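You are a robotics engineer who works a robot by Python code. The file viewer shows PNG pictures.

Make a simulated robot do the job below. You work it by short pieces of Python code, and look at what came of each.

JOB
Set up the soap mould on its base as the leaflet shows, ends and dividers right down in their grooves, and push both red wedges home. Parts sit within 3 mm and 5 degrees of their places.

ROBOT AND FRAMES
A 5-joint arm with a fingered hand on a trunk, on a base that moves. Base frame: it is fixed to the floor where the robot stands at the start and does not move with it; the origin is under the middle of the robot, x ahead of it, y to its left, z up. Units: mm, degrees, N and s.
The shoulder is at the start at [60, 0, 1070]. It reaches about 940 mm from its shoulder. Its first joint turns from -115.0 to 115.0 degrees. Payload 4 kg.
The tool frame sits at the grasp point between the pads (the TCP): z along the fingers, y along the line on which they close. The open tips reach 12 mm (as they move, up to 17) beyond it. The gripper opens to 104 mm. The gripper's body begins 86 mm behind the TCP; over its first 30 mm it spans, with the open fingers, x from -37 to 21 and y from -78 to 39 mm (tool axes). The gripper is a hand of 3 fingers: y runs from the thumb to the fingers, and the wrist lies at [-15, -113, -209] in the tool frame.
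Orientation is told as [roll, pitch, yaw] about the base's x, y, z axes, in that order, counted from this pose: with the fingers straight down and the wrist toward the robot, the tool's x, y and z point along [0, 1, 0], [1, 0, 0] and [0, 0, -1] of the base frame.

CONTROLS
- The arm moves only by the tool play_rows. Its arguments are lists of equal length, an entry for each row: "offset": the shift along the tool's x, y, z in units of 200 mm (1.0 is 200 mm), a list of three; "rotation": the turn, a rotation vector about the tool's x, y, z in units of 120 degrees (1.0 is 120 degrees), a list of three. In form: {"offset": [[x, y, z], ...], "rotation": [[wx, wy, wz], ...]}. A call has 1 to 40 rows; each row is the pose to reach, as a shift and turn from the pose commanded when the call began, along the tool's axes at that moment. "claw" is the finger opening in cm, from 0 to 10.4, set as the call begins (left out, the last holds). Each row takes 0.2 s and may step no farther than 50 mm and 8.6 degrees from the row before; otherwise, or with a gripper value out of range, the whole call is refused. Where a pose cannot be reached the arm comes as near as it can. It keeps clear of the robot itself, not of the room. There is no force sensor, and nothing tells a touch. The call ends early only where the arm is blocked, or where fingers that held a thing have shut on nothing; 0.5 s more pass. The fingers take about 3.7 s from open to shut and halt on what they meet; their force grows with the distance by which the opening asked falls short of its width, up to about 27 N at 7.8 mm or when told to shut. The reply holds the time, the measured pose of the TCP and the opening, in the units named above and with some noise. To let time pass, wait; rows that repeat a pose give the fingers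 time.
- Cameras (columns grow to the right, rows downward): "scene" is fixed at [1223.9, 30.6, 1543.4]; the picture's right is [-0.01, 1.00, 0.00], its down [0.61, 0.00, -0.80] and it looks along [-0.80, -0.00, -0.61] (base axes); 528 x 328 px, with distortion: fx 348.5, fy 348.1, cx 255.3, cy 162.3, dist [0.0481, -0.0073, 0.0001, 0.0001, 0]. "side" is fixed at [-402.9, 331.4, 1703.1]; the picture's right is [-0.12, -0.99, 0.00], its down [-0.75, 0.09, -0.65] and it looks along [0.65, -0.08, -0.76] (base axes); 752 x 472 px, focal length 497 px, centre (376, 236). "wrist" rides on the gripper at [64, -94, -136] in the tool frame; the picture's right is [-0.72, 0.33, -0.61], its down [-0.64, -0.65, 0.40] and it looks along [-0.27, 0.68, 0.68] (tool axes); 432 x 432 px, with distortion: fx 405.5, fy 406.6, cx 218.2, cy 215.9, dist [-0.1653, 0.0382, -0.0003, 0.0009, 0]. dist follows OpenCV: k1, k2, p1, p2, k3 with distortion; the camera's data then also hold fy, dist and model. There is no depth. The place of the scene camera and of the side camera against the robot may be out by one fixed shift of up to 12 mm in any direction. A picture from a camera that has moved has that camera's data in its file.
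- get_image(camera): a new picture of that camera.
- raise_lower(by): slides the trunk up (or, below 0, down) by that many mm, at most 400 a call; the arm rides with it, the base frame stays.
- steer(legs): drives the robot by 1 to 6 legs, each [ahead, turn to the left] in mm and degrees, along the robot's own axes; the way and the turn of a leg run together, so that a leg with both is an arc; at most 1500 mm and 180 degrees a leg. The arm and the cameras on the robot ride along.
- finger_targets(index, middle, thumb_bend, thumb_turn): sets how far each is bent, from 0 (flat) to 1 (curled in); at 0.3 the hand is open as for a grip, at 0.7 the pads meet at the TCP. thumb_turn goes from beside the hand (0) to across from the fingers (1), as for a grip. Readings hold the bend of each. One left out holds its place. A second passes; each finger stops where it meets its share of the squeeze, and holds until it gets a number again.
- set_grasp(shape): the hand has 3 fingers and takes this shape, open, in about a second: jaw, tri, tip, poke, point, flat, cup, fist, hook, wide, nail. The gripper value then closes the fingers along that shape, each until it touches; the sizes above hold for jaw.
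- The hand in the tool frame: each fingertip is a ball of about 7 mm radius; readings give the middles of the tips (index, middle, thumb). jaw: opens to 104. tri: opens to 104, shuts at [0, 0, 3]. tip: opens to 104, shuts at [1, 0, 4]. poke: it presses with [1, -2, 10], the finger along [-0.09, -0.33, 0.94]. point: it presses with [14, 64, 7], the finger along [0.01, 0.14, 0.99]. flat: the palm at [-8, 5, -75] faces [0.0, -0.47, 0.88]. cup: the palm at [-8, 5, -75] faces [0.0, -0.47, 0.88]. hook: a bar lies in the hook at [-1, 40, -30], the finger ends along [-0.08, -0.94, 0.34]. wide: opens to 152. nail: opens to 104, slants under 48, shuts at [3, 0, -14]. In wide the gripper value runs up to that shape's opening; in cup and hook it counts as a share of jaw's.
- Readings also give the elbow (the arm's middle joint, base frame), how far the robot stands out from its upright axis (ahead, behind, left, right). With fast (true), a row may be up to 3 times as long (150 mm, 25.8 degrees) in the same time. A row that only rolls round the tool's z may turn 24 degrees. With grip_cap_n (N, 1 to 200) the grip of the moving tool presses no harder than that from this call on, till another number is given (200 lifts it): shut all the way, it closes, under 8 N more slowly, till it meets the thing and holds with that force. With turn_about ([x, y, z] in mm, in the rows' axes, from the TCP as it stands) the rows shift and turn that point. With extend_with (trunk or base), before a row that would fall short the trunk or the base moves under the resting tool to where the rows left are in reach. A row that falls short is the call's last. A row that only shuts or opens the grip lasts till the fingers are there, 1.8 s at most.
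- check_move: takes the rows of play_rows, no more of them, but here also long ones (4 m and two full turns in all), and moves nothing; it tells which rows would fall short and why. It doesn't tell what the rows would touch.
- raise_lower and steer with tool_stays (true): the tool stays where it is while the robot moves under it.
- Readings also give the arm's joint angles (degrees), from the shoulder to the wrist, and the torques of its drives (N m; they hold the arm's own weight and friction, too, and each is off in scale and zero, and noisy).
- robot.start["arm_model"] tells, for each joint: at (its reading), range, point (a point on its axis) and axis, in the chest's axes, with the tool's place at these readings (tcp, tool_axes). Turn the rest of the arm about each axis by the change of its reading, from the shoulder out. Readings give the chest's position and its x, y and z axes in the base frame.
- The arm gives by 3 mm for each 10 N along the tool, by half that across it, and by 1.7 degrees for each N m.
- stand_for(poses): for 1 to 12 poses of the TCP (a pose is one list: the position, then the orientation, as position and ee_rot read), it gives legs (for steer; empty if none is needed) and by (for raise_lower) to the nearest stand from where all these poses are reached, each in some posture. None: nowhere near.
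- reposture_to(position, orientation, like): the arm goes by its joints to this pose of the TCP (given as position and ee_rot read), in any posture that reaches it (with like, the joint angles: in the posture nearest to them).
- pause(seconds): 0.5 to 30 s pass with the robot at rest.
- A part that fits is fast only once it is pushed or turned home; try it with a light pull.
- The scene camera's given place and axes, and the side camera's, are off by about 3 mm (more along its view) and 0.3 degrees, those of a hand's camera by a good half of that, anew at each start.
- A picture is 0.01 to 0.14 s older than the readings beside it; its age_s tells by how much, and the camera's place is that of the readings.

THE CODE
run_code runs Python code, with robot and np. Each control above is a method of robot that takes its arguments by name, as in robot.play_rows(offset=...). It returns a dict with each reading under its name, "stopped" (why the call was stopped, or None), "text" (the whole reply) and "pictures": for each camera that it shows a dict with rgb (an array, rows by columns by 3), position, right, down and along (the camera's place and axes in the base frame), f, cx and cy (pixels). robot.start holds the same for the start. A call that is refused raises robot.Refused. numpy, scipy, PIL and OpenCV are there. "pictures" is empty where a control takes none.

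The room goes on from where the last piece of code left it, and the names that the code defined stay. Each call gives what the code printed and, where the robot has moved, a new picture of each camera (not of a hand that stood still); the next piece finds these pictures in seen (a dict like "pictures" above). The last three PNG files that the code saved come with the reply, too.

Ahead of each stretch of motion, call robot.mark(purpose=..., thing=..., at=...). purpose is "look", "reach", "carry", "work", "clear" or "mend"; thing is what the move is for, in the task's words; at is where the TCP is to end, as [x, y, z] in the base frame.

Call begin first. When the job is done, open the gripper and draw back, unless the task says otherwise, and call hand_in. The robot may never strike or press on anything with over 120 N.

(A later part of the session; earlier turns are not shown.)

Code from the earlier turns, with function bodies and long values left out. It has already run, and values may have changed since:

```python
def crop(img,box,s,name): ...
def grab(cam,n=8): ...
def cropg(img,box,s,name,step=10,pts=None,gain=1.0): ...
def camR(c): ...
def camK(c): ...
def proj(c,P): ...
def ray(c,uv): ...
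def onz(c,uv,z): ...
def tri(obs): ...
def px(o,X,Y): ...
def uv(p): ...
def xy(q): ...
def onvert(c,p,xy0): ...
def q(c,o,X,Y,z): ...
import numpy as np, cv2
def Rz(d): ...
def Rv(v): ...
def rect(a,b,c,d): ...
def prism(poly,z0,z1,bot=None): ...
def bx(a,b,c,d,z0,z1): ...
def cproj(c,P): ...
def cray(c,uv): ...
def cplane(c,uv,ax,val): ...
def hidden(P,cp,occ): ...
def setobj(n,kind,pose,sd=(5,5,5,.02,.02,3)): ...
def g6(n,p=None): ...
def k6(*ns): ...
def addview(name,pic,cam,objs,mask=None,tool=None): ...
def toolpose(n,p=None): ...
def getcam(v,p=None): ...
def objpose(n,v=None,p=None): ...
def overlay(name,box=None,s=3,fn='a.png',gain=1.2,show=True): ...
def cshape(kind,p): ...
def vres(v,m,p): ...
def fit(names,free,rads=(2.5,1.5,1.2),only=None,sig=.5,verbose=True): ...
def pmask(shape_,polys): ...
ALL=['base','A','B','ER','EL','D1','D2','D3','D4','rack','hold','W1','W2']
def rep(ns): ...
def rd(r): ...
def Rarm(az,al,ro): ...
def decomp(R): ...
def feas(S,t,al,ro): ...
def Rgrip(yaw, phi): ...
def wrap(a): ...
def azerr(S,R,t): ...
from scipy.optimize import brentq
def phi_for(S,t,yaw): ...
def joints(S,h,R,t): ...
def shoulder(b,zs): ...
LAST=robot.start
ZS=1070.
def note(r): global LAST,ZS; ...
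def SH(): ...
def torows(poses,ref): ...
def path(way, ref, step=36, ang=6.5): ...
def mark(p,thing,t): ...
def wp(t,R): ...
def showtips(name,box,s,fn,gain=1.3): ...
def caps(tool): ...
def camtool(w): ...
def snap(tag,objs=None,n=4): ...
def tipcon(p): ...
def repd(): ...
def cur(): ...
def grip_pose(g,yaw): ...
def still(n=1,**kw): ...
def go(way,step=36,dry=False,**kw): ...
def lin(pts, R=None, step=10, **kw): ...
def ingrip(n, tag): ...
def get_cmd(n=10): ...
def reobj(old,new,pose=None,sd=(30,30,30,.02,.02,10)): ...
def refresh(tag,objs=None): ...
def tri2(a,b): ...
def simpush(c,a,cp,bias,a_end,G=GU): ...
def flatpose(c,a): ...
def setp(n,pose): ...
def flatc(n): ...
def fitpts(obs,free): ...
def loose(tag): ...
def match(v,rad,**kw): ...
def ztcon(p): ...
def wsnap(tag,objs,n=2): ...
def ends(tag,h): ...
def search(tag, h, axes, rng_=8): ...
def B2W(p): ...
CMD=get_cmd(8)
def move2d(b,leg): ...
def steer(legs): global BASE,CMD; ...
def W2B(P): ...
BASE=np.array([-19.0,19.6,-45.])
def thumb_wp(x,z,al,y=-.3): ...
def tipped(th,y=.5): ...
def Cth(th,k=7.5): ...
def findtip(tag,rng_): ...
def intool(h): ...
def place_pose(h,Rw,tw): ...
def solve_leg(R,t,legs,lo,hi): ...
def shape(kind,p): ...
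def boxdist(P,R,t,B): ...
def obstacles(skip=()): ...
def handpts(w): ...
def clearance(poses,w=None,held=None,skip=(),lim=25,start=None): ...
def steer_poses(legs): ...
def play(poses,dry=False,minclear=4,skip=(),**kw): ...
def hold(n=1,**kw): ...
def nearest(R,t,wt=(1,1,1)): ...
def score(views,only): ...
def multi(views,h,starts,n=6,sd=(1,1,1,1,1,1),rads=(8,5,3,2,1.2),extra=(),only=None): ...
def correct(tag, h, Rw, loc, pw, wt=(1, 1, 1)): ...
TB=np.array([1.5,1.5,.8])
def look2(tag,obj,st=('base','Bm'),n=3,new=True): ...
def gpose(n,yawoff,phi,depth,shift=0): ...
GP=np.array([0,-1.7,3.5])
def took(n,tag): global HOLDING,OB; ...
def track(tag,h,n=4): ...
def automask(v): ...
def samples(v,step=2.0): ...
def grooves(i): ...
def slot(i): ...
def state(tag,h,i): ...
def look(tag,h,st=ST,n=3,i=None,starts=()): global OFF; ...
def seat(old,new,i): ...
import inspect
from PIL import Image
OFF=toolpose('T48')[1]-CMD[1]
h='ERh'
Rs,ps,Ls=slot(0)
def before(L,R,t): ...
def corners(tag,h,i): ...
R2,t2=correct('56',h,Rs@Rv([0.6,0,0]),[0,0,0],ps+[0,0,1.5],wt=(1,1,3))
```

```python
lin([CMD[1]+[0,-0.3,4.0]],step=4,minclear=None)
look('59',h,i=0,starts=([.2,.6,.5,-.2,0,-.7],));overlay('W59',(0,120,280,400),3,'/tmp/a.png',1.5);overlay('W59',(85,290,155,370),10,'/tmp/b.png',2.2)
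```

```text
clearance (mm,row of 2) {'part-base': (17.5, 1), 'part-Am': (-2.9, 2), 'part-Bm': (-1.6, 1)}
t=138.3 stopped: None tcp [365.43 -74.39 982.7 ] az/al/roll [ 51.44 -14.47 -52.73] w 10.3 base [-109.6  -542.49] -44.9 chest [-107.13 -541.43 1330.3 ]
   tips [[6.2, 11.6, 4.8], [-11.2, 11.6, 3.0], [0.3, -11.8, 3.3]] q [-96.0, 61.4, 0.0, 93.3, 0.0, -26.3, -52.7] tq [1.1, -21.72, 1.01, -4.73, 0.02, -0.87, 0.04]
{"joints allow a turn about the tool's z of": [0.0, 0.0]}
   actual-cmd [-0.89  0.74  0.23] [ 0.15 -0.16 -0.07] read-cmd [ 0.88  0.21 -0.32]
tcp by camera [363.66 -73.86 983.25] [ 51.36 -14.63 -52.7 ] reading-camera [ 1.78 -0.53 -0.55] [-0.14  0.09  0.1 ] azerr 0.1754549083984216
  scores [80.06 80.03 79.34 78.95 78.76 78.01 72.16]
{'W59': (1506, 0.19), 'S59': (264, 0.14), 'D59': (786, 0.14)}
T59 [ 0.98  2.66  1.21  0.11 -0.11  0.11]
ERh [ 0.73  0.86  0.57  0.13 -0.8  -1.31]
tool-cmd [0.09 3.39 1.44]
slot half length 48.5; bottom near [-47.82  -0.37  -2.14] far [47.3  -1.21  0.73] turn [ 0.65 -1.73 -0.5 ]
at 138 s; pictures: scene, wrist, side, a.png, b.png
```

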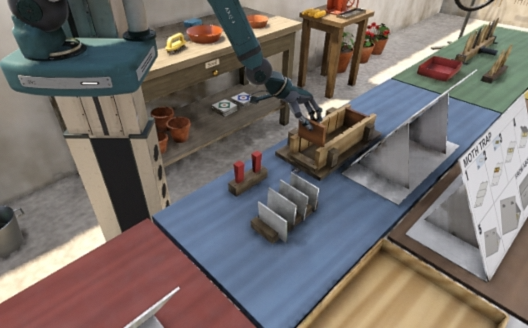

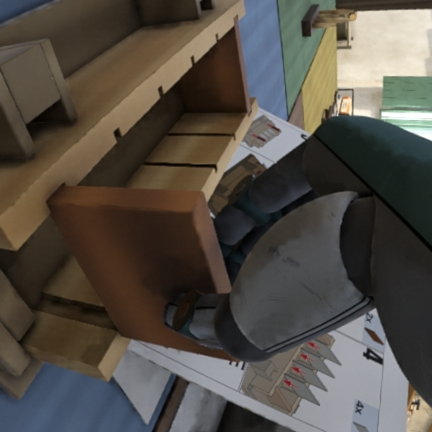

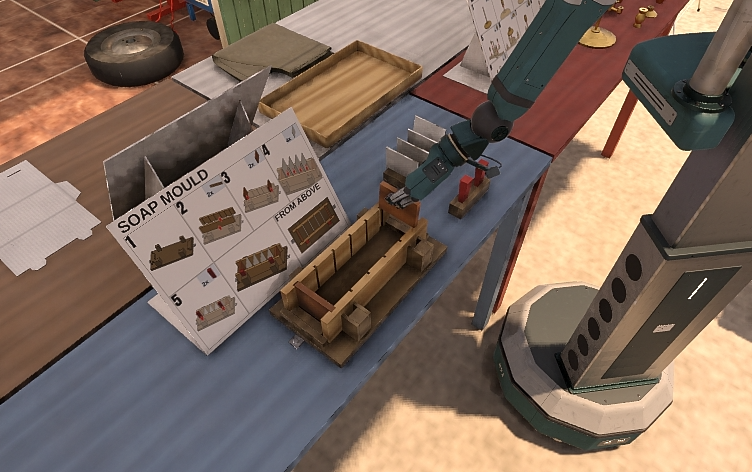

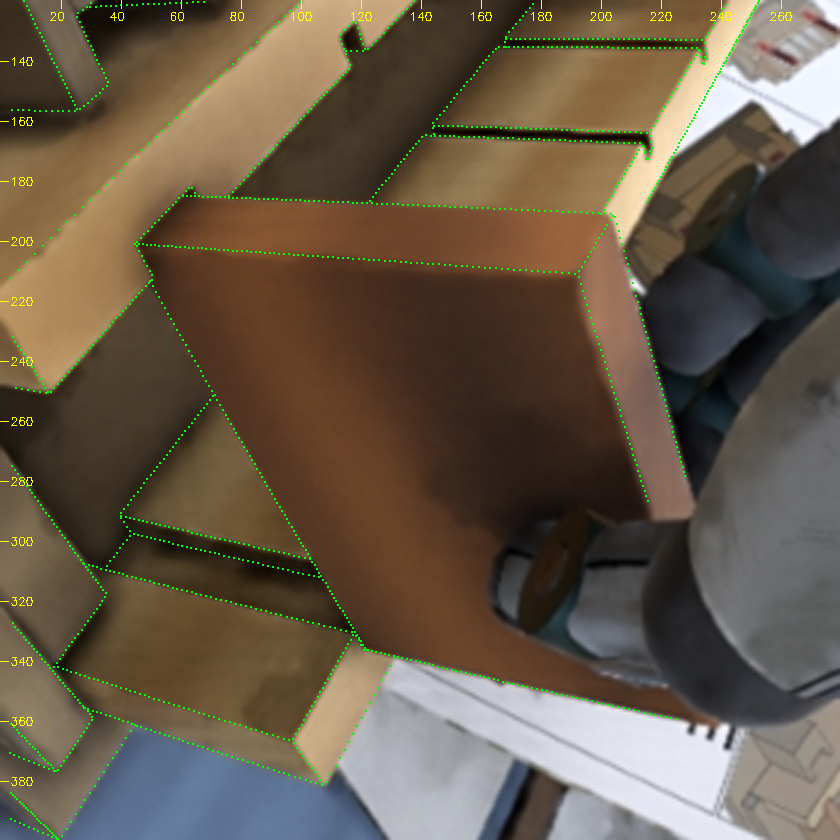

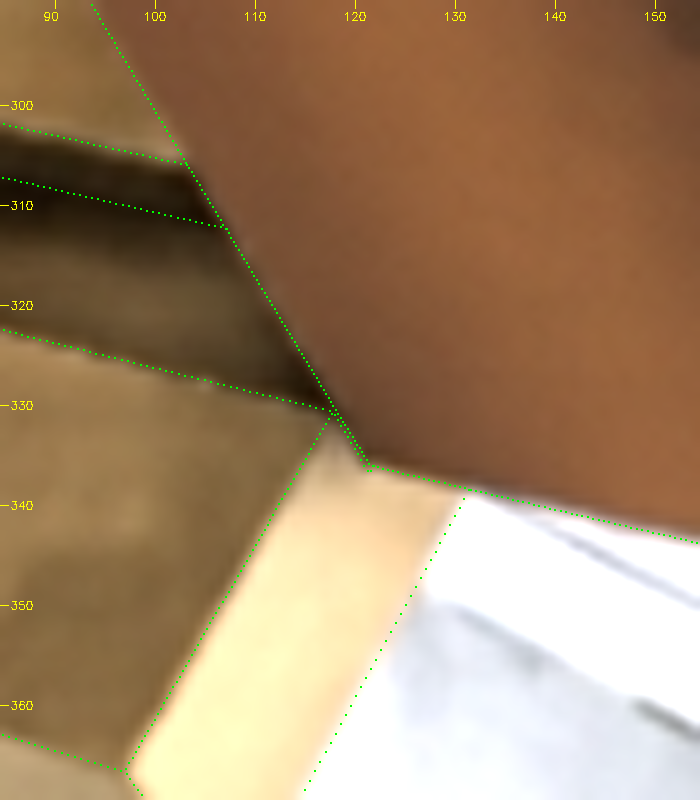

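```python
lin([CMD[1]+[-0.1,1.1,-0.8]],step=4,minclear=None)
look('60',h,i=0);overlay('W60',(85,290,155,370),10,'/tmp/b.png',2.2);c=corners('60',h,0)
if -0.25<c[1,1]<0.5 and c[1,0]<47.8:
    lin([CMD[1]+[0,0,-6]],step=3,minclear=None);look('61',h,i=0);overlay('W61',(0,120,280,400),3,'/tmp/a.png',1.5)
```

```text
clearance (mm,row of 1) {'part-base': (17.7, 1), 'part-Am': (-1.8, 1), 'part-Bm': (-1.8, 1)}
t=139.3 stopped: None tcp [365.08 -72.76 982.9 ] az/al/roll [ 51.54 -14.47 -52.73] w 10.3 base [-109.6  -542.49] -44.9 chest [-107.06 -541.36 1330.3 ]
   tips [[6.2, 11.6, 4.8], [-11.2, 11.6, 3.0], [0.3, -11.8, 3.3]] q [-96.1, 61.6, 0.0, 93.0, 0.0, -26.2, -52.7] tq [0.87, -21.59, 1.38, -4.44, -0.02, -0.92, 0.12]
{"joints allow a turn about the tool's z of": [0.0, 0.0]}
   actual-cmd [-1.62  0.76  0.37] [ 0.21 -0.22 -0.04] read-cmd [0.63 0.73 0.68]
tcp by camera [362.83 -72.73 982.59] [ 51.38 -14.72 -52.72] reading-camera [ 2.25 -0.03  0.31] [-0.2   0.15  0.17] azerr 0.3039668601809353
  scores [81.47 81.31 80.95 80.83]
{'W60': (1512, 0.2), 'S60': (263, 0.14), 'D60': (764, 0.14)}
T60 [ 2.22  3.13  0.55  0.04 -0.03  0.11]
ERh [ 0.2   0.25  0.7  -0.39 -0.28 -0.9 ]
tool-cmd [0.61 3.89 0.92]
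slot half length 48.5; bottom near [-47.96   0.21  -2.89] far [47.19  0.13 -0.91] turn [ 0.12 -1.19 -0.05]
clearance (mm,row of 2) {'part-base': (14.5, 2), 'part-Am': (-2.8, 1), 'part-Bm': (-3.0, 1)}
t=140.0 stopped: None tcp [365.36 -73.47 975.7 ] az/al/roll [ 51.58 -14.69 -52.66] w 10.3 base [-109.6  -542.49] -44.9 chest [-106.99 -541.29 1330.3 ]
   tips [[6.2, 11.6, 4.8], [-11.2, 11.6, 3.0], [0.3, -11.8, 3.3]] q [-96.1, 62.5, 0.0, 92.5, 0.0, -26.6, -52.7] tq [0.38, -22.54, 1.18, -4.41, 0.04, -1.03, 0.2]
{"joints allow a turn about the tool's z of": [0.0, 0.0]}
   actual-cmd [-1.83  1.98 -0.28] [ 0.26 -0.16  0.01] read-cmd [ 0.91  0.03 -0.52]
tcp by camera [362.62 -71.52 975.94] [ 51.48 -14.72 -52.63] reading-camera [ 2.74 -1.95 -0.24] [-0.04 -0.    0.12] azerr 0.26983324550192833
  scores [71.63 70.93 69.26 34.1 ]
{'W61': (1564, 0.22), 'S61': (266, 0.14), 'D61': (764, 0.14)}
T61 [ 1.74  1.98  1.88  0.02 -0.02  0.1 ]
ERh [ 0.78  0.19  0.66 -0.41 -0.89 -0.88]
tool-cmd [-0.08  3.96  1.6 ]
slot half length 48.5; bottom near [-48.12   0.23  -8.7 ] far [47.01  0.21 -5.81] turn [ 0.12 -1.74 -0.01]
at 140 s; pictures: scene, wrist, side, b.png, a.png
```

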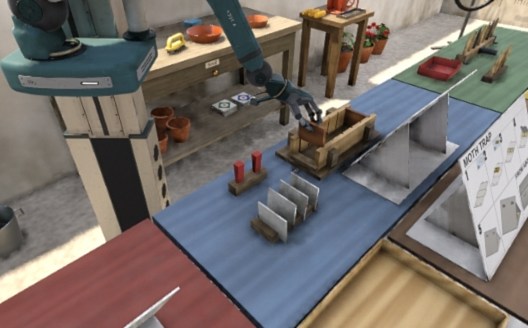

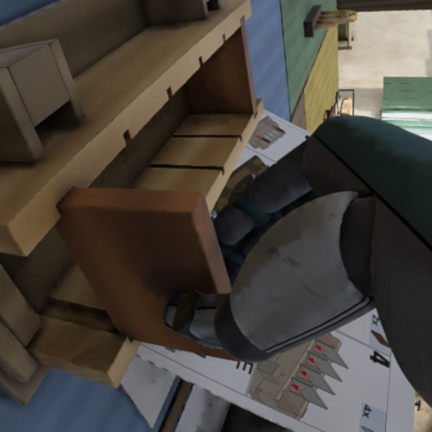

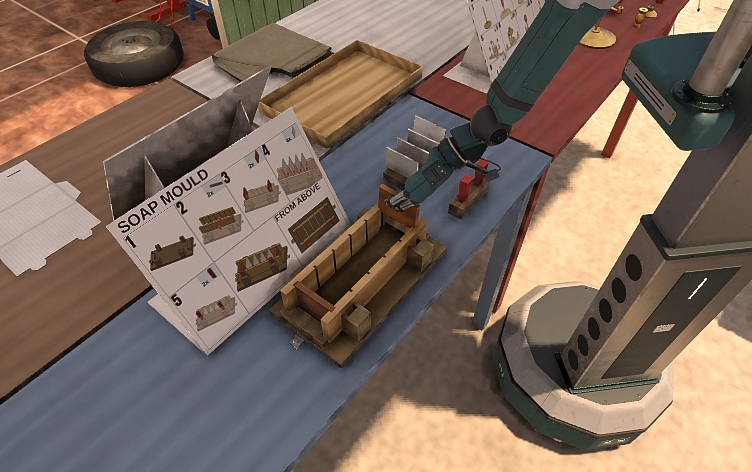

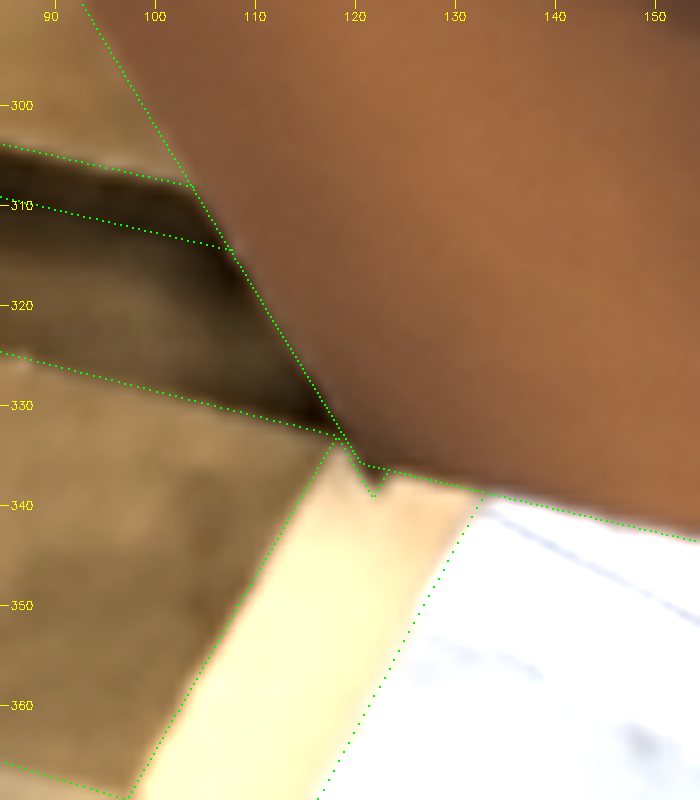

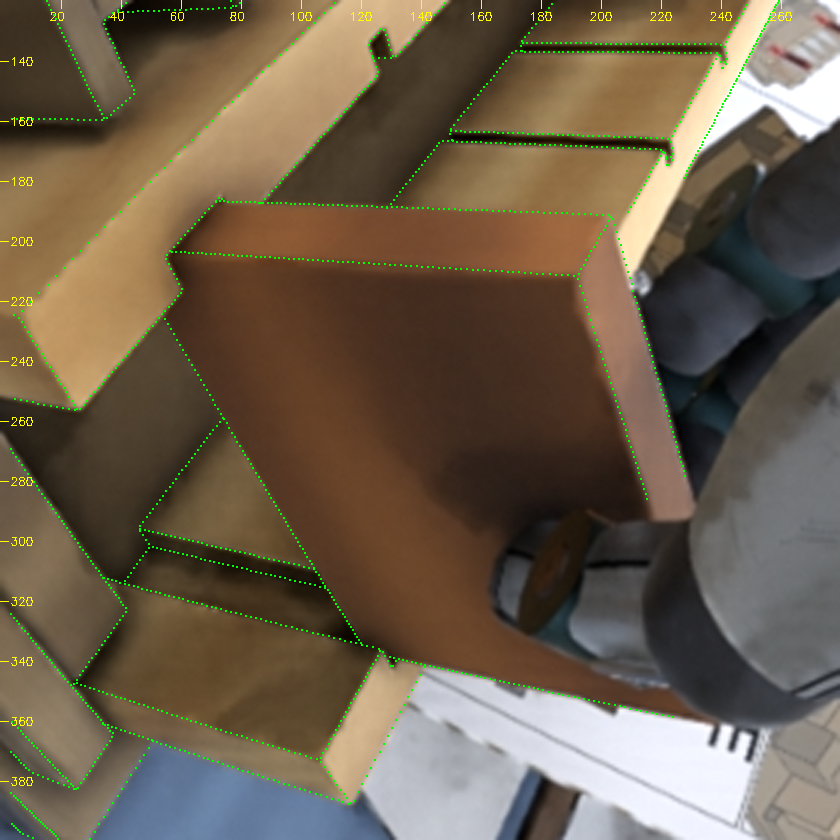

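```python
lin([CMD[1]+[1.6,0,-28]],step=7,minclear=None);look('62',h,i=0);c=corners('62',h,0)
print(c)
if c[:,2].max()<-31:
    lin([CMD[1]+[0.3,0,-(70+c[:,2].mean())-0.5]],step=7,minclear=None);look('63',h,i=0)
    overlay('W63',None,2,'/tmp/a.png',1.5)
```

```text
clearance (mm,row of 5) {'part-base': (14.0, 1), 'part-Am': (-2.8, 1), 'part-Bm': (-3.0, 1)}
t=141.4 stopped: None tcp [366.07 -74.18 949.5 ] az/al/roll [ 51.37 -14.68 -52.84] w 10.3 base [-109.6  -542.49] -44.9 chest [-107.13 -541.29 1330.3 ]
   tips [[6.2, 11.6, 4.8], [-11.2, 11.6, 3.0], [0.3, -11.8, 3.3]] q [-95.9, 66.5, 0.0, 89.8, 0.0, -28.0, -52.8] tq [0.88, -22.65, 1.07, -4.18, -0.07, -1.02, 0.11]
{"joints allow a turn about the tool's z of": [0.0, 0.0]}
   actual-cmd [-0.81  0.05  0.96] [ 0.13 -0.23 -0.15] read-cmd [ 0.02 -0.68  1.28]
tcp by camera [365.23 -73.45 949.18] [ 51.22 -14.66 -52.8 ] reading-camera [ 0.84 -0.73  0.32] [-0.01 -0.04  0.18] azerr 0.2601717117851763
  scores [53.08 52.48 52.32 51.48]
{'W62': (1628, 0.23), 'S62': (262, 0.15), 'D62': (752, 0.15)}
T62 [1.41 3.13 0.31 0.07 0.08 0.17]
ERh [-0.29  0.88  0.68  0.03  0.44 -1.05]
tool-cmd [0.59 3.18 1.27]
slot half length 48.5; bottom near [-46.97   0.26 -35.89] far [ 48.19  -0.18 -35.26] turn [ 0.49 -0.38 -0.26]
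[[-46.97   0.26 -35.89]
 [ 48.19  -0.18 -35.26]]
clearance (mm,row of 5) {'hand-Am': (2.0, 5), 'hand-Bm': (22.5, 5), 'part-base': (-1.5, 5), 'part-Am': (-2.3, 5), 'part-Bm': (-2.8, 5), 'part-table': (16.0, 5)}
t=142.7 stopped: None tcp [366.35 -73.61 913.8 ] az/al/roll [ 51.58 -14.69 -52.66] w 10.7 base [-109.6  -542.49] -44.9 chest [-107.13 -541.43 1330.4 ]
   tips [[6.1, 10.4, 3.0], [-11.2, 11.6, 3.0], [0.3, -11.8, 3.3]] q [-96.0, 71.9, 0.0, 85.9, 0.0, -29.4, -52.7] tq [1.25, -19.96, 1.41, -3.8, 0.0, -0.56, 0.11]
{"joints allow a turn about the tool's z of": [0.0, 0.0]}
   actual-cmd [-1.85  1.78  0.04] [ 0.27 -0.2  -0.12] read-cmd [ 0.   -0.12  0.51]
tcp by camera [364.5  -71.72 913.33] [ 51.34 -14.75 -52.65] reading-camera [ 1.86 -1.89  0.47] [-0.05  0.03  0.25] azerr 0.271125204053817
  scores [40.31 36.82 31.89 26.07]
{'W63': (1516, 0.38), 'S63': (266, 0.15), 'D63': (732, 0.16)}
T63 [1.3  2.19 2.51 0.03 0.12 0.25]
ERh [-1.3   1.18  0.62 -0.2   0.57  0.02]
tool-cmd [-0.55  3.96  2.55]
slot half length 48.5; bottom near [-48.9    0.44 -69.45] far [ 46.26   1.97 -69.14] turn [ 0.34 -0.18  0.92]
at 143 s; pictures: scene, wrist, side, a.png
```

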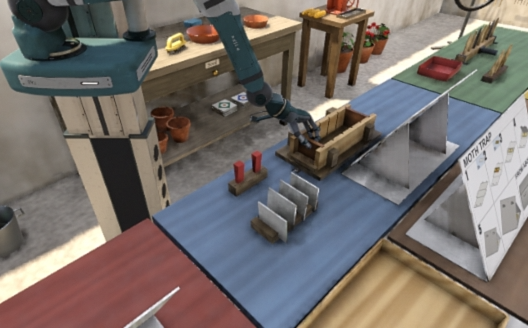

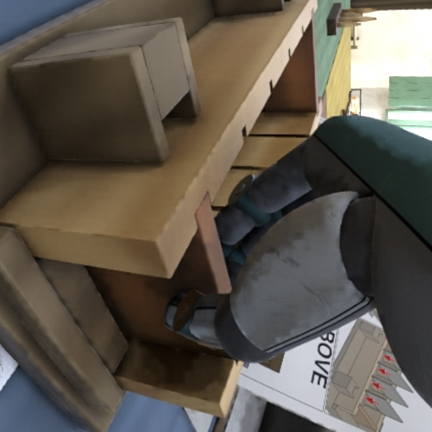

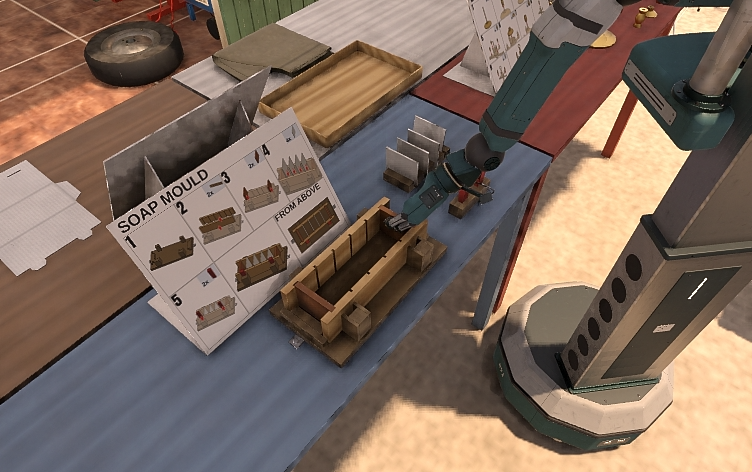

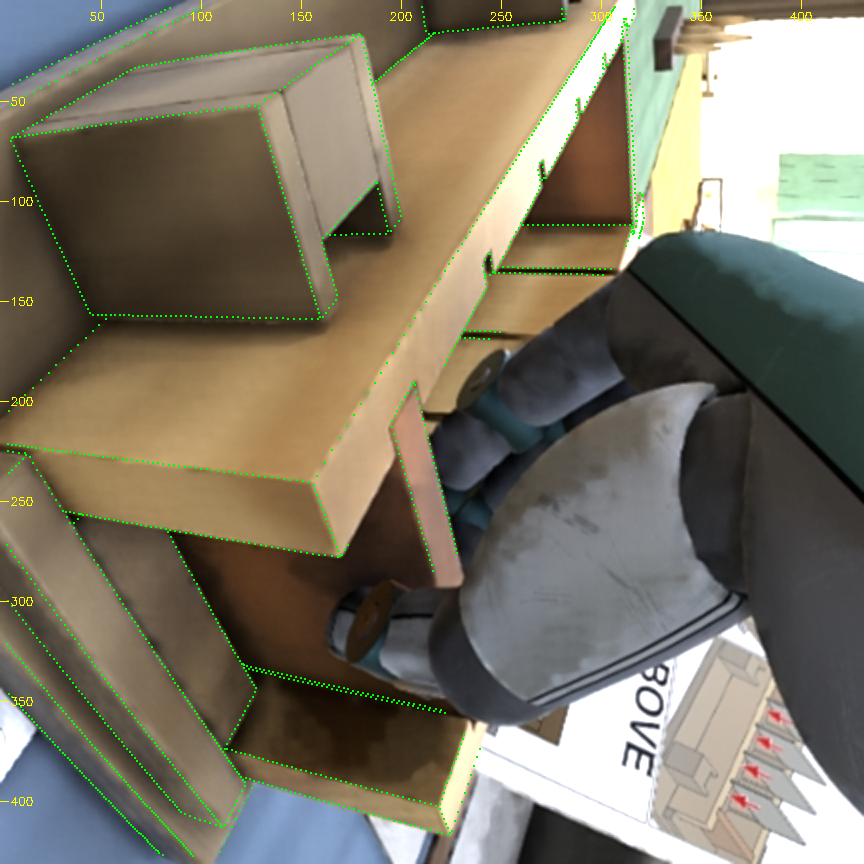

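```python
seat('ER','E0',0);HOLDING=None;OB=ALL
mark('clear','right end',CMD[1]+[0,0,90])
hold(claw=2.4)
lin([CMD[1]+[1,0,12],CMD[1]+[1,0,35],CMD[1]+[0,0,90]],step=28,minclear=None)
ST=('base','Bm','Am','E5')
look('64',None,st=ST)
fit(['W64','S64','D64'],k6('E0'),rads=(3,2,1.2),only=['E0']);rep(['E0','E5'])
overlay('W64',None,2,'/tmp/a.png',1.5)
```

```text
t=143.9 stopped: None tcp [365.86 -73.11 913.5 ] az/al/roll [ 51.48 -14.69 -52.66] w 25.3 base [-109.6  -542.49] -44.9 chest [-107.06 -541.36 1330.3 ]
   tips [[6.1, 19.1, 4.2], [-10.8, 19.4, 3.8], [-0.6, -19.5, 3.2]] q [-96.0, 72.0, 0.0, 85.8, 0.0, -29.4, -52.7] tq [0.75, -22.76, 1.45, -3.98, -0.07, -0.86, 0.16]
{"joints allow a turn about the tool's z of": [0.0, 0.0]}
   actual-cmd [-2.47  1.57 -1.74] [ 0.25 -0.09 -0.07] read-cmd [-0.49  0.38  0.21]
clearance (mm,row of 4) {'hand-Am': (6.1, 1), 'hand-Bm': (21.7, 1), 'hand-E0': (4.3, 1)}
t=145.1 stopped: None tcp [ 366.42  -72.83 1004.7 ] az/al/roll [ 51.48 -14.69 -52.66] w 25.4 base [-109.6  -542.49] -44.9 chest [-107.2  -541.36 1330.3 ]
   tips [[6.1, 19.1, 4.2], [-10.8, 19.4, 3.8], [-0.6, -19.5, 3.2]] q [-96.0, 58.6, 0.0, 94.5, 0.0, -24.7, -52.7] tq [0.89, -20.38, 1.79, -5.03, 0.03, -0.73, 0.12]
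{"joints allow a turn about the tool's z of": [0.0, 0.0]}
   actual-cmd [-2.44  1.28 -0.63] [ 0.2  -0.13 -0.24] read-cmd [0.07 0.66 1.41]
tcp by camera [ 363.91  -72.21 1002.67] [ 51.23 -14.65 -52.63] reading-camera [ 2.51 -0.62  2.03] [ 0.01 -0.04  0.26] azerr 0.43224599273378317
{'W64': (1269, 0.21), 'S64': (274, 0.15), 'D64': (774, 0.17)}
T64 [ 1.42  2.68  1.91  0.17 -0.02  0.45]
tool-cmd [-1.01  3.96  1.28]
{'W64': (130, 0.5), 'S64': (15, 0.06), 'D64': (36, 0.13)}
E0 [364.7  -70.15 858.27   0.11  -0.09   0.22]
E5 [365.5  189.94 858.77   0.08   0.16   0.36]
at 145 s; pictures: scene, wrist, side, a.png
```

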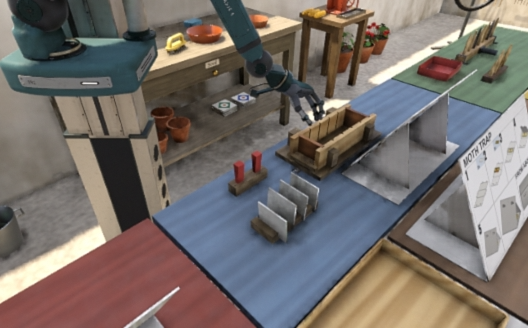

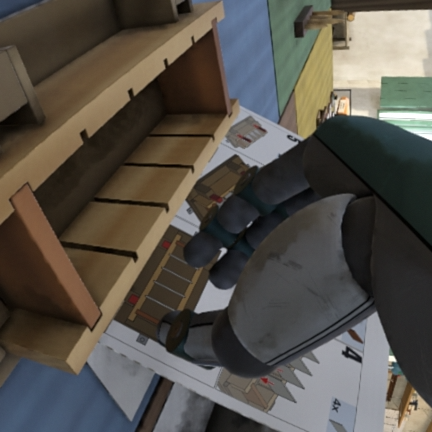

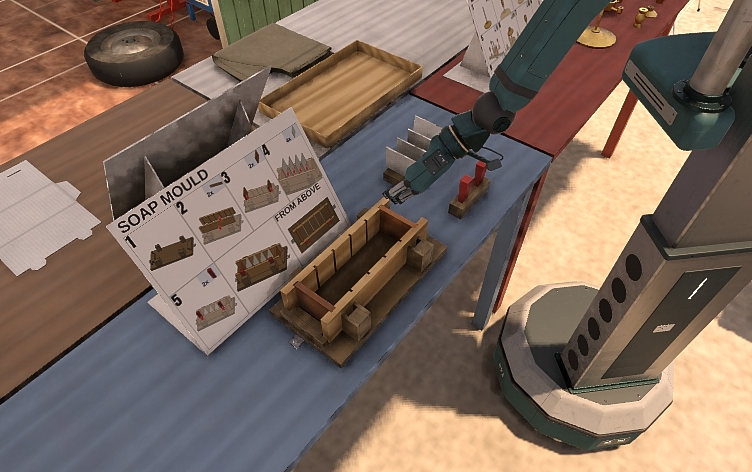

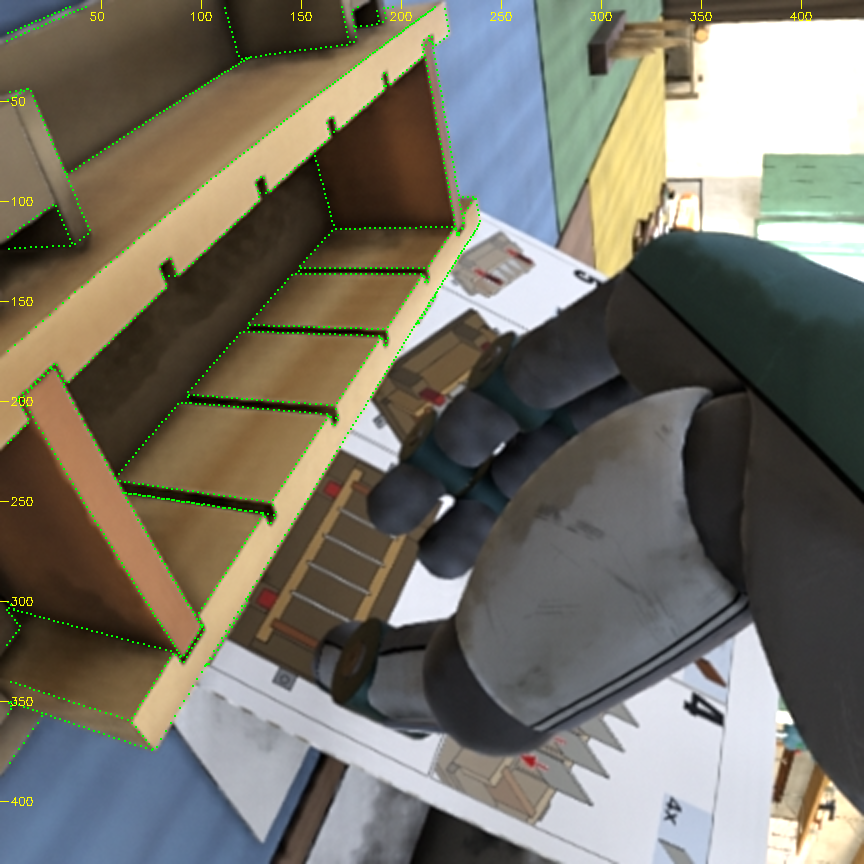

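```python
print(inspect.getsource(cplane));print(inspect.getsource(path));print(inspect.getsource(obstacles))
from PIL import ImageDraw
def prj(p,P):
    d=np.array([xy(x) for x in P])-np.array(p['position']);return np.c_[p['cx']+p['f']*(d@p['right'])/(d@p['along']),p['cy']+p['f']*(d@p['down'])/(d@p['along'])]
for c in ('side','scene'):
    p=robot.start['pictures'][c];im=Image.fromarray(p['rgb']);im=im.resize((im.width*2,im.height*2),Image.LANCZOS);d=ImageDraw.Draw(im)
    for b in ((-107,-541),(-50,-850),(-5,-1070)):
        a=np.linspace(0,2*np.pi,60);q=prj(p,np.c_[b[0]+300*np.cos(a),b[1]+300*np.sin(a),0*a])*2;d.line([tuple(x) for x in q],fill='lime',width=2)
    im.save(f'/tmp/{c}.png')
b0=np.array([*BASE[:2],101.])
def stand(R,t,b0=b0):
    d=brentq(lambda d:azerr(shoulder(move2d(b0,(d,0)),ZS),R,t),-700,400);b=move2d(b0,(d,0));return round(d),b,joints(shoulder(b,ZS),b[2],R,t)
for i in range(1,5):
    R,t,g=gpose('d%d'%i,90,-40,13);print('pick',i,*stand(R,t));clearance([(R,t)],w=20,start=(R,t+[0,0,40]),lim=35,skip=tuple('d%d'%k for k in range(1,i)))
    Rs,ps,Ls=slot(i);t=ps+[0,0,1]-R@GP;print('place',i,*stand(R,t),Ls)
print({k:LAST[k] for k in LAST if 'stand' in k or 'out' in k})
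```

```text
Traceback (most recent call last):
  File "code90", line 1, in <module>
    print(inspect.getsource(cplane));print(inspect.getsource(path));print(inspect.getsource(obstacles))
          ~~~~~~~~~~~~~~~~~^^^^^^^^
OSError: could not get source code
at 145 s; pictures: none, as the robot has not moved
```

```python
from PIL import ImageDraw
def prj(p,P):
    d=np.array([xy(x) for x in P])-np.array(p['position']);return np.c_[p['cx']+p['f']*(d@p['right'])/(d@p['along']),p['cy']+p['f']*(d@p['down'])/(d@p['along'])]
for c in ('side','scene'):
    p=robot.start['pictures'][c];im=Image.fromarray(p['rgb']);im=im.resize((im.width*2,im.height*2),Image.LANCZOS);d=ImageDraw.Draw(im)
    for b in ((-107,-541),(-50,-850),(-5,-1070)):
        a=np.linspace(0,2*np.pi,60);q=prj(p,np.c_[b[0]+300*np.cos(a),b[1]+300*np.sin(a),0*a])*2;d.line([tuple(x) for x in q],fill='lime',width=2)
    im.save(f'/tmp/{c}.png')
b0=np.array([*BASE[:2],101.])
def stand(R,t,b0=b0):
    d=brentq(lambda d:azerr(shoulder(move2d(b0,(d,0)),ZS),R,t),-700,400);b=move2d(b0,(d,0));return round(d),b,joints(shoulder(b,ZS),b[2],R,t)
for i in range(1,5):
    R,t,g=gpose('d%d'%i,90,-40,13);print('pick',i,*stand(R,t));clearance([(R,t)],w=20,start=(R,t+[0,0,40]),lim=35,skip=tuple('d%d'%k for k in range(1,i)))
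    Rs,ps,Ls=slot(i);t=ps+[0,0,1]-R@GP;print('place',i,*stand(R,t),Ls)
print({k:LAST[k] for k in LAST if 'stand' in k or 'out' in k})
```

```text
(c, uv, ax, val)
pick 1 -343 [ -42.2  -876.93  101.  ] [ 51.51  86.51  48.48  -7.27 -54.35 663.42]
clearance (mm,row of 1) {'hand-d1': (6.0, 1), 'hand-d2': (8.4, 1), 'hand-W2': (31.0, 1)}
place 1 -57 [ -96.77 -596.21  101.  ] [ 51.51  72.51  79.31 -24.09 -54.35 582.  ] 97.34617835229773
pick 2 -381 [ -34.97 -914.12  101.  ] [ 51.49  84.26  53.55 -10.09 -54.35 653.19]
clearance (mm,row of 1) {'hand-d2': (6.0, 1), 'hand-d3': (8.8, 1)}
place 2 -14 [-104.95 -554.11  101.  ] [ 51.49  73.89  75.66 -21.84 -54.35 593.95] 97.60216151647319
pick 3 -414 [ -28.63 -946.76  101.  ] [ 51.82  81.82  59.22 -13.32 -54.35 640.23]
clearance (mm,row of 1) {'hand-d3': (6.0, 1), 'hand-d4': (16.3, 1)}
place 3 34 [-114.21 -506.46  101.  ] [ 51.82  75.    72.83 -20.11 -54.35 602.82] 97.8581447624202
pick 4 -486 [  -14.97 -1017.01   101.  ] [ 51.37  84.28  53.5  -10.06 -54.35 653.3 ]
clearance (mm,row of 1) {'hand-d4': (5.8, 1)}
place 4 70 [-121.06 -471.26  101.  ] [ 51.37  77.18  67.42 -16.88 -54.35 618.74] 98.11412808949866
{"joints allow a turn about the tool's z of": [0.0, 0.0], 'stands out': [286.0, 286.0, 705.0, 326.0]}
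at 145 s; pictures: side.png, scene.png
```

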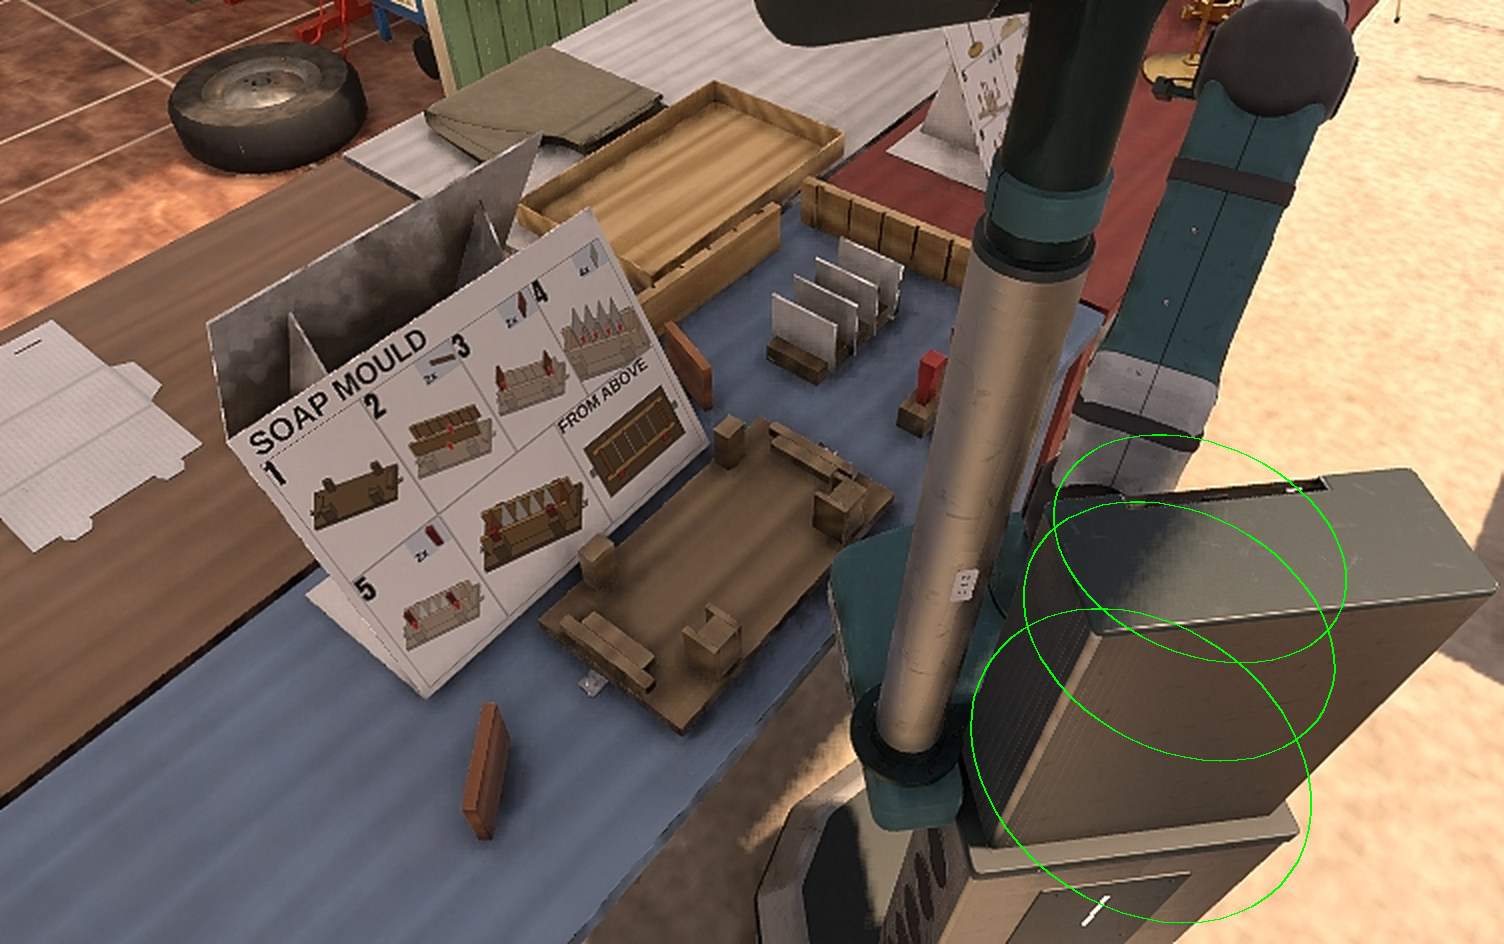

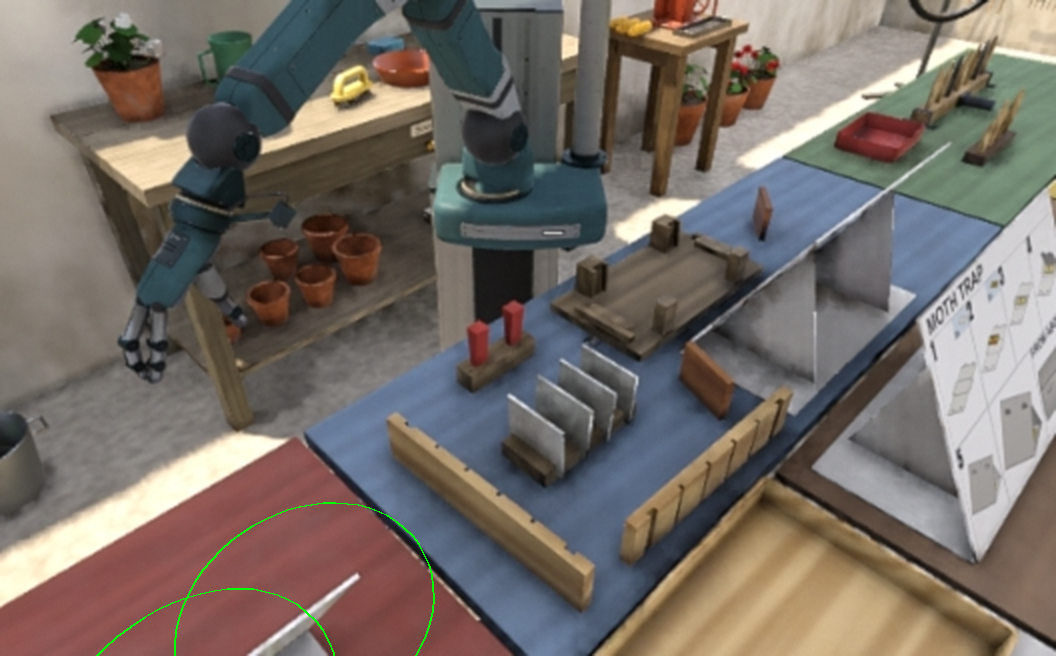

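```python
R,t,g=gpose('d1',90,-40,13)
mark('reach','first divider',t)
S=SH();pol=lambda S,a,r,z:np.array([S[0]+r*np.cos(np.radians(a)),S[1]+r*np.sin(np.radians(a)),z])
go([wp(pol(S,35,560,1030),R),wp(pol(S,10,490,1030),R),wp(pol(S,-15,470,1030),R)],step=44,claw=2.2)
L=solve_leg(R,t-OFF,lambda d:[[0,101-BASE[2]],[d,0]],-600,0);clearance(steer_poses(L),lim=60)
steer(L)
```

```text
clearance (mm,row of 17) {}
t=148.8 stopped: None tcp [ 388.41 -703.5  1029.8 ] az/al/roll [-12.45 -15.3  -53.99] w 22.8 base [-109.6  -542.49] -44.9 chest [-107.2  -541.64 1330.3 ]
   tips [[6.2, 17.8, 3.4], [-11.3, 18.2, 4.3], [-0.1, -17.9, 2.6]] q [-32.1, 42.8, 0.0, 136.2, 0.0, -51.3, -54.0] tq [1.74, -15.38, 1.33, -1.17, 0.02, -0.82, 0.11]
{"joints allow a turn about the tool's z of": [0.0, 0.0]}
   actual-cmd [-2.43  1.73 -1.19] [ 0.26 -0.17 -0.26] read-cmd [-0.66  0.23 -0.2 ]
legs [[0, np.float64(145.51872677142347)], [-347.49060728082776, 0]] base [ -41.39 -881.12  101.  ] joints [ 51.51  86.8   48.08  -7.17 -54.35 664.17]
base centre to nearest table leg 311 end tcp [-358.19 -464.94 1030.  ]
clearance (mm,row of 46) {}
t=159.7 stopped: stopped in leg 2: the robot was blocked (the scanner: something stands in the base's way); the commanded pose is now the measured one tcp [-399.66 -217.08 1030.1 ] az/al/roll [132.08 -15.35 -54.45] w 22.8 base [ -88.81 -636.25] 100.4 chest [ -89.59 -636.04 1330.1 ]
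   tips [[6.2, 17.8, 3.4], [-11.3, 18.2, 4.3], [-0.1, -17.9, 2.6]] q [-32.0, 42.8, 0.0, 136.3, 0.0, -51.5, -54.2] tq [0.3, -15.63, 1.05, -1.66, -0.09, -0.86, 0.15]
{'stopped in leg 2': "the robot was blocked (the scanner: something stands in the base's way); the commanded pose is now the measured one"}
planned [ -41.39 -881.12  101.  ] by cmd [ -88.73 -637.37   -0.05] 100.23701903021538 [0.13 0.08] by chest [ -89.59 -636.04 1330.1 ] 100.3102823290495
azerr 0.0247927625701152
Traceback (most recent call last):
  File "code92", line 6, in <module>
    steer(L)
    ~~~~~^^^
  File "code34", line 14, in steer
    if r['stopped']: raise RuntimeError(r['text'])
                     ^^^^^^^^^^^^^^^^^^^^^^^^^^^^^
RuntimeError: time: 159.7
position: [-129.1, -436.1, 1030.1]
ee_rot: [-40.1, 0.0, -142.4]
grip_width: 22.8
shape: jaw
bend: [0.62, 0.62, 0.61, 1.0]
fingertips: [[6.2, 17.8, 3.4], [-11.3, 18.2, 4.3], [-0.1, -17.9, 2.6]]
joint angles: [-32.0, 42.8, 0.0, 136.3, 0.0, -51.5, -54.2]
joint torques: [0.3, -15.63, 1.05, -1.66, -0.09, -0.86, 0.15]
elbow: [77.9, -467.4, 1556.7]
trunk travel left (down, up): [-843.0, 147.0]
robot x, y, heading: [387.1, -512.7, 145.4]
stands out: [495.0, 286.0, 326.0, 326.0]
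chest position: [386.4, -513.1, 1330.1]
chest axes: [[-0.8222, 0.5691, 0.0], [-0.5691, -0.8222, -0.0002], [-0.0001, -0.0001, 1.0]]
stopped in leg 2: the robot was blocked (the scanner: something stands in the base's way); the commanded pose is now the measured one
at 160 s; pictures: scene, wrist, side
```

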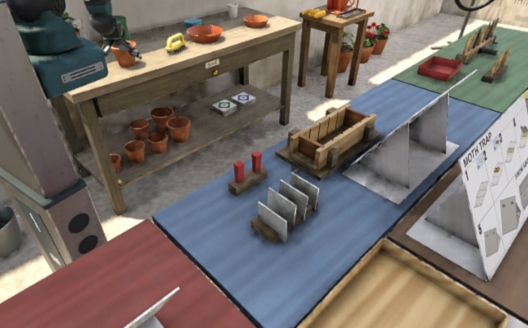

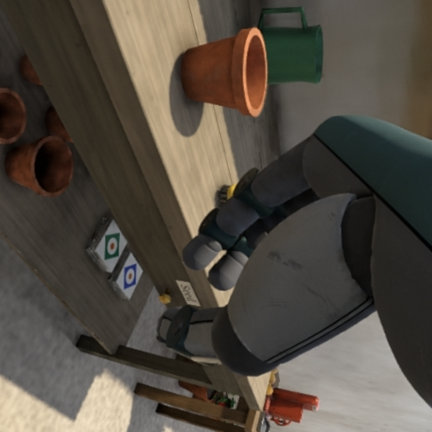

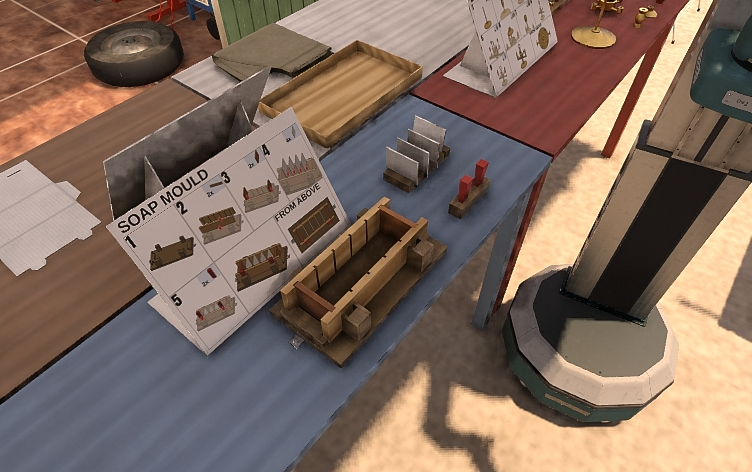

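```python
p=grab('side',8)
im=Image.fromarray(p['rgb']).crop((450,220,700,440)).resize((1000,880),Image.LANCZOS);d=ImageDraw.Draw(im)
def dr(P,c):
    q=(prj(p,np.array(P,float)-[3,8,0])+.5-[450,220])*4;d.line([tuple(x) for x in q],fill=c,width=1)
Q=Rz(BASE[2]);b=np.array([*BASE[:2],0])
dr([b+Q@[x,y,0] for x,y in ((286,326),(286,-326),(-286,-326),(-286,326),(286,326))],'lime')
dr([b+Q@[0,-326,z] for z in (0,200)],'yellow');dr([b+Q@[0,326,z] for z in (0,200)],'yellow')
dr([(228,-505,0),(228,-640,0),(228,-640,400)],'cyan');dr([(228,-505,0),(228,-505,400)],'cyan')
im.save('/tmp/a.png')
```

```text
at 160 s; pictures: a.png
```

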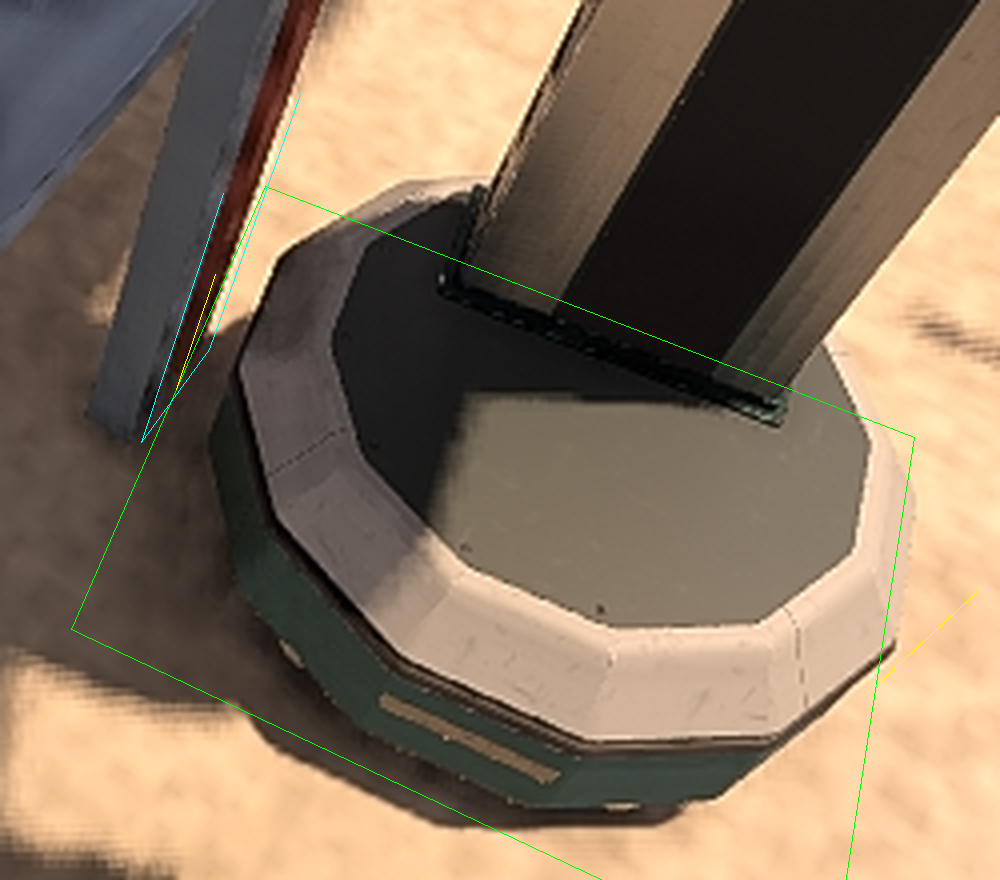

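```python
R,t,g=gpose('d1',90,-40,13)
mark('reach','first divider',t)
L=solve_leg(R,t-OFF,lambda d:[[30,33],[75,0],[0,104-33-BASE[2]],[d,0]],-600,0)
R1,t1=before(L,R,t-OFF+[0,0,200]);print(t1,decomp(R1))
S=SH()
b=BASE.copy()
for l in L: b=move2d(b,l)
print('line distance',np.cross([np.cos(np.radians(b[2])),np.sin(np.radians(b[2])),0],[228-b[0],-640-b[1],0])[2])
go([wp(pol(S,105,540,1070),R1),wp(pol(S,75,690,1110),R1),wp(t1,R1)],step=46)
clearance(steer_poses(L),lim=60)
steer(L)
```

```text
legs [[30, 33], [75, 0], [0, np.float64(-29.3102823290495)], [-367.9652613132461, 0]] base [ -65.36 -912.1   104.  ] joints None
[ 489.95    1.54 1118.41] (np.float64(45.80330149680509), np.float64(-15.280934206983119), np.float64(-54.35133348292676))
line distance -350.47480855603567
clearance (mm,row of 25) {}
t=165.3 stopped: None tcp [ 490.31    2.97 1119.4 ] az/al/roll [ 45.88 -15.05 -54.6 ] w 22.8 base [ -88.81 -636.25] 100.4 chest [ -89.38 -635.83 1330.1 ]
   tips [[6.2, 17.8, 3.4], [-11.3, 18.2, 4.3], [-0.1, -17.9, 2.6]] q [54.4, 68.5, 0.0, 49.0, 0.0, 10.4, -54.6] tq [1.2, -25.66, 1.36, -7.27, 0.09, -1.0, 0.16]
{"joints allow a turn about the tool's z of": [0.0, 0.0]}
   actual-cmd [-1.64  1.37  0.05] [-0.22 -0.03  0.14] read-cmd [0.36 1.43 0.99]
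base centre to nearest table leg 318 end tcp [ 471.95 -238.54 1118.41]
clearance (mm,row of 30) {}
t=171.6 stopped: None tcp [ 475.95 -245.44 1120.  ] az/al/roll [ 49.04 -15.14 -54.34] w 22.8 base [ -68.8  -912.52] 103.4 chest [ -66.75 -914.57 1329.4 ]
   tips [[6.2, 17.8, 3.4], [-11.3, 18.2, 4.3], [-0.1, -17.9, 2.6]] q [54.5, 68.4, 0.0, 49.2, 0.0, 10.2, -54.5] tq [0.04, -25.36, 0.84, -7.64, -0.02, -0.91, 0.24]
planned [ -65.36 -912.1   104.  ] by cmd [ -67.72 -912.86    0.3 ] 103.56506585831988 [-0.11 -0.05] by chest [ -66.75 -914.57 1329.4 ] 103.45255541392731
azerr 0.13091548079401605
at 172 s; pictures: scene, wrist, side
```

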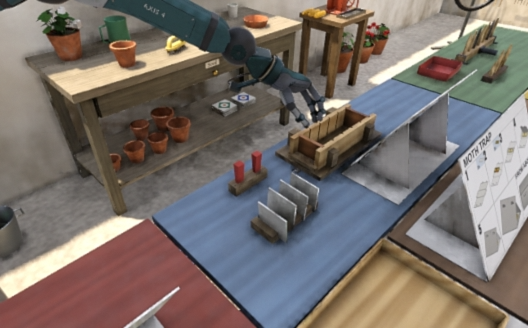

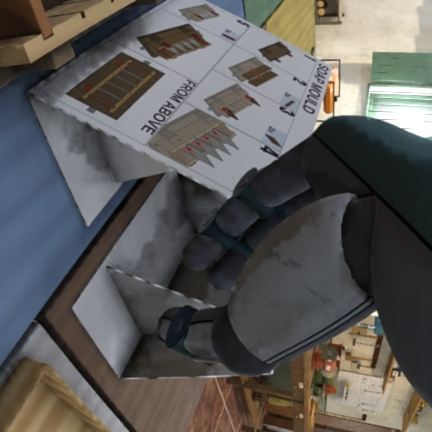

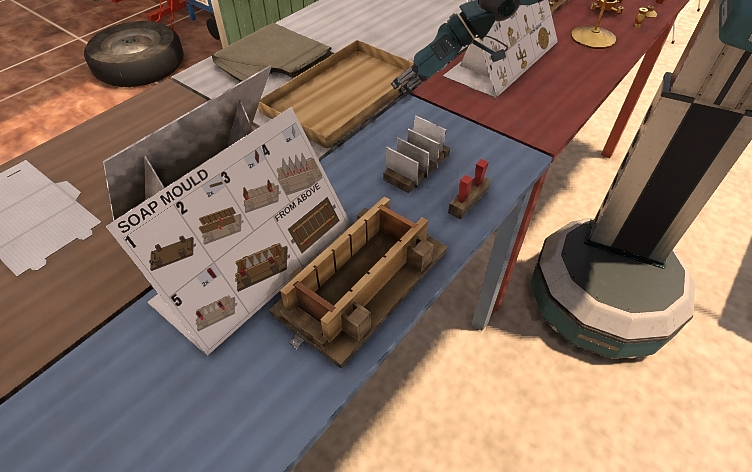

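```python
clearance([(CMD[0],CMD[1]-[0,0,160])],lim=40)
note(robot.raise_lower(by=-160));CMD=get_cmd();print(CMD[1])
snap('65');loose('65');setp('T65',[*TB,0,0,0])
overlay('W65',None,2,'/tmp/a.png',1.2)
```

```text
clearance (mm,row of 1) {'hand-d1': (16.0, 1), 'hand-d2': (23.1, 1)}
t=174.2 stopped: None tcp [ 476.09 -243.74  959.6 ] az/al/roll [ 49.08 -15.35 -54.45] w 22.8 base [ -68.8  -912.38] 103.4 chest [ -67.53 -911.96 1170.7 ]
   tips [[6.2, 17.8, 3.4], [-11.3, 18.2, 4.3], [-0.1, -17.9, 2.6]] q [54.5, 68.4, 0.0, 49.1, 0.0, 10.2, -54.5] tq [0.96, -24.71, 1.34, -6.92, 0.01, -0.97, 0.17]
[ 475.97 -244.47  958.89]
tcp by camera [ 474.07 -242.59  958.91] [ 48.9  -15.32 -54.5 ] reading-camera [ 2.02 -1.15  0.69] [0.05 0.01 0.15] azerr 0.4635012428992127
at 174 s; pictures: scene, wrist, side, a.png
```

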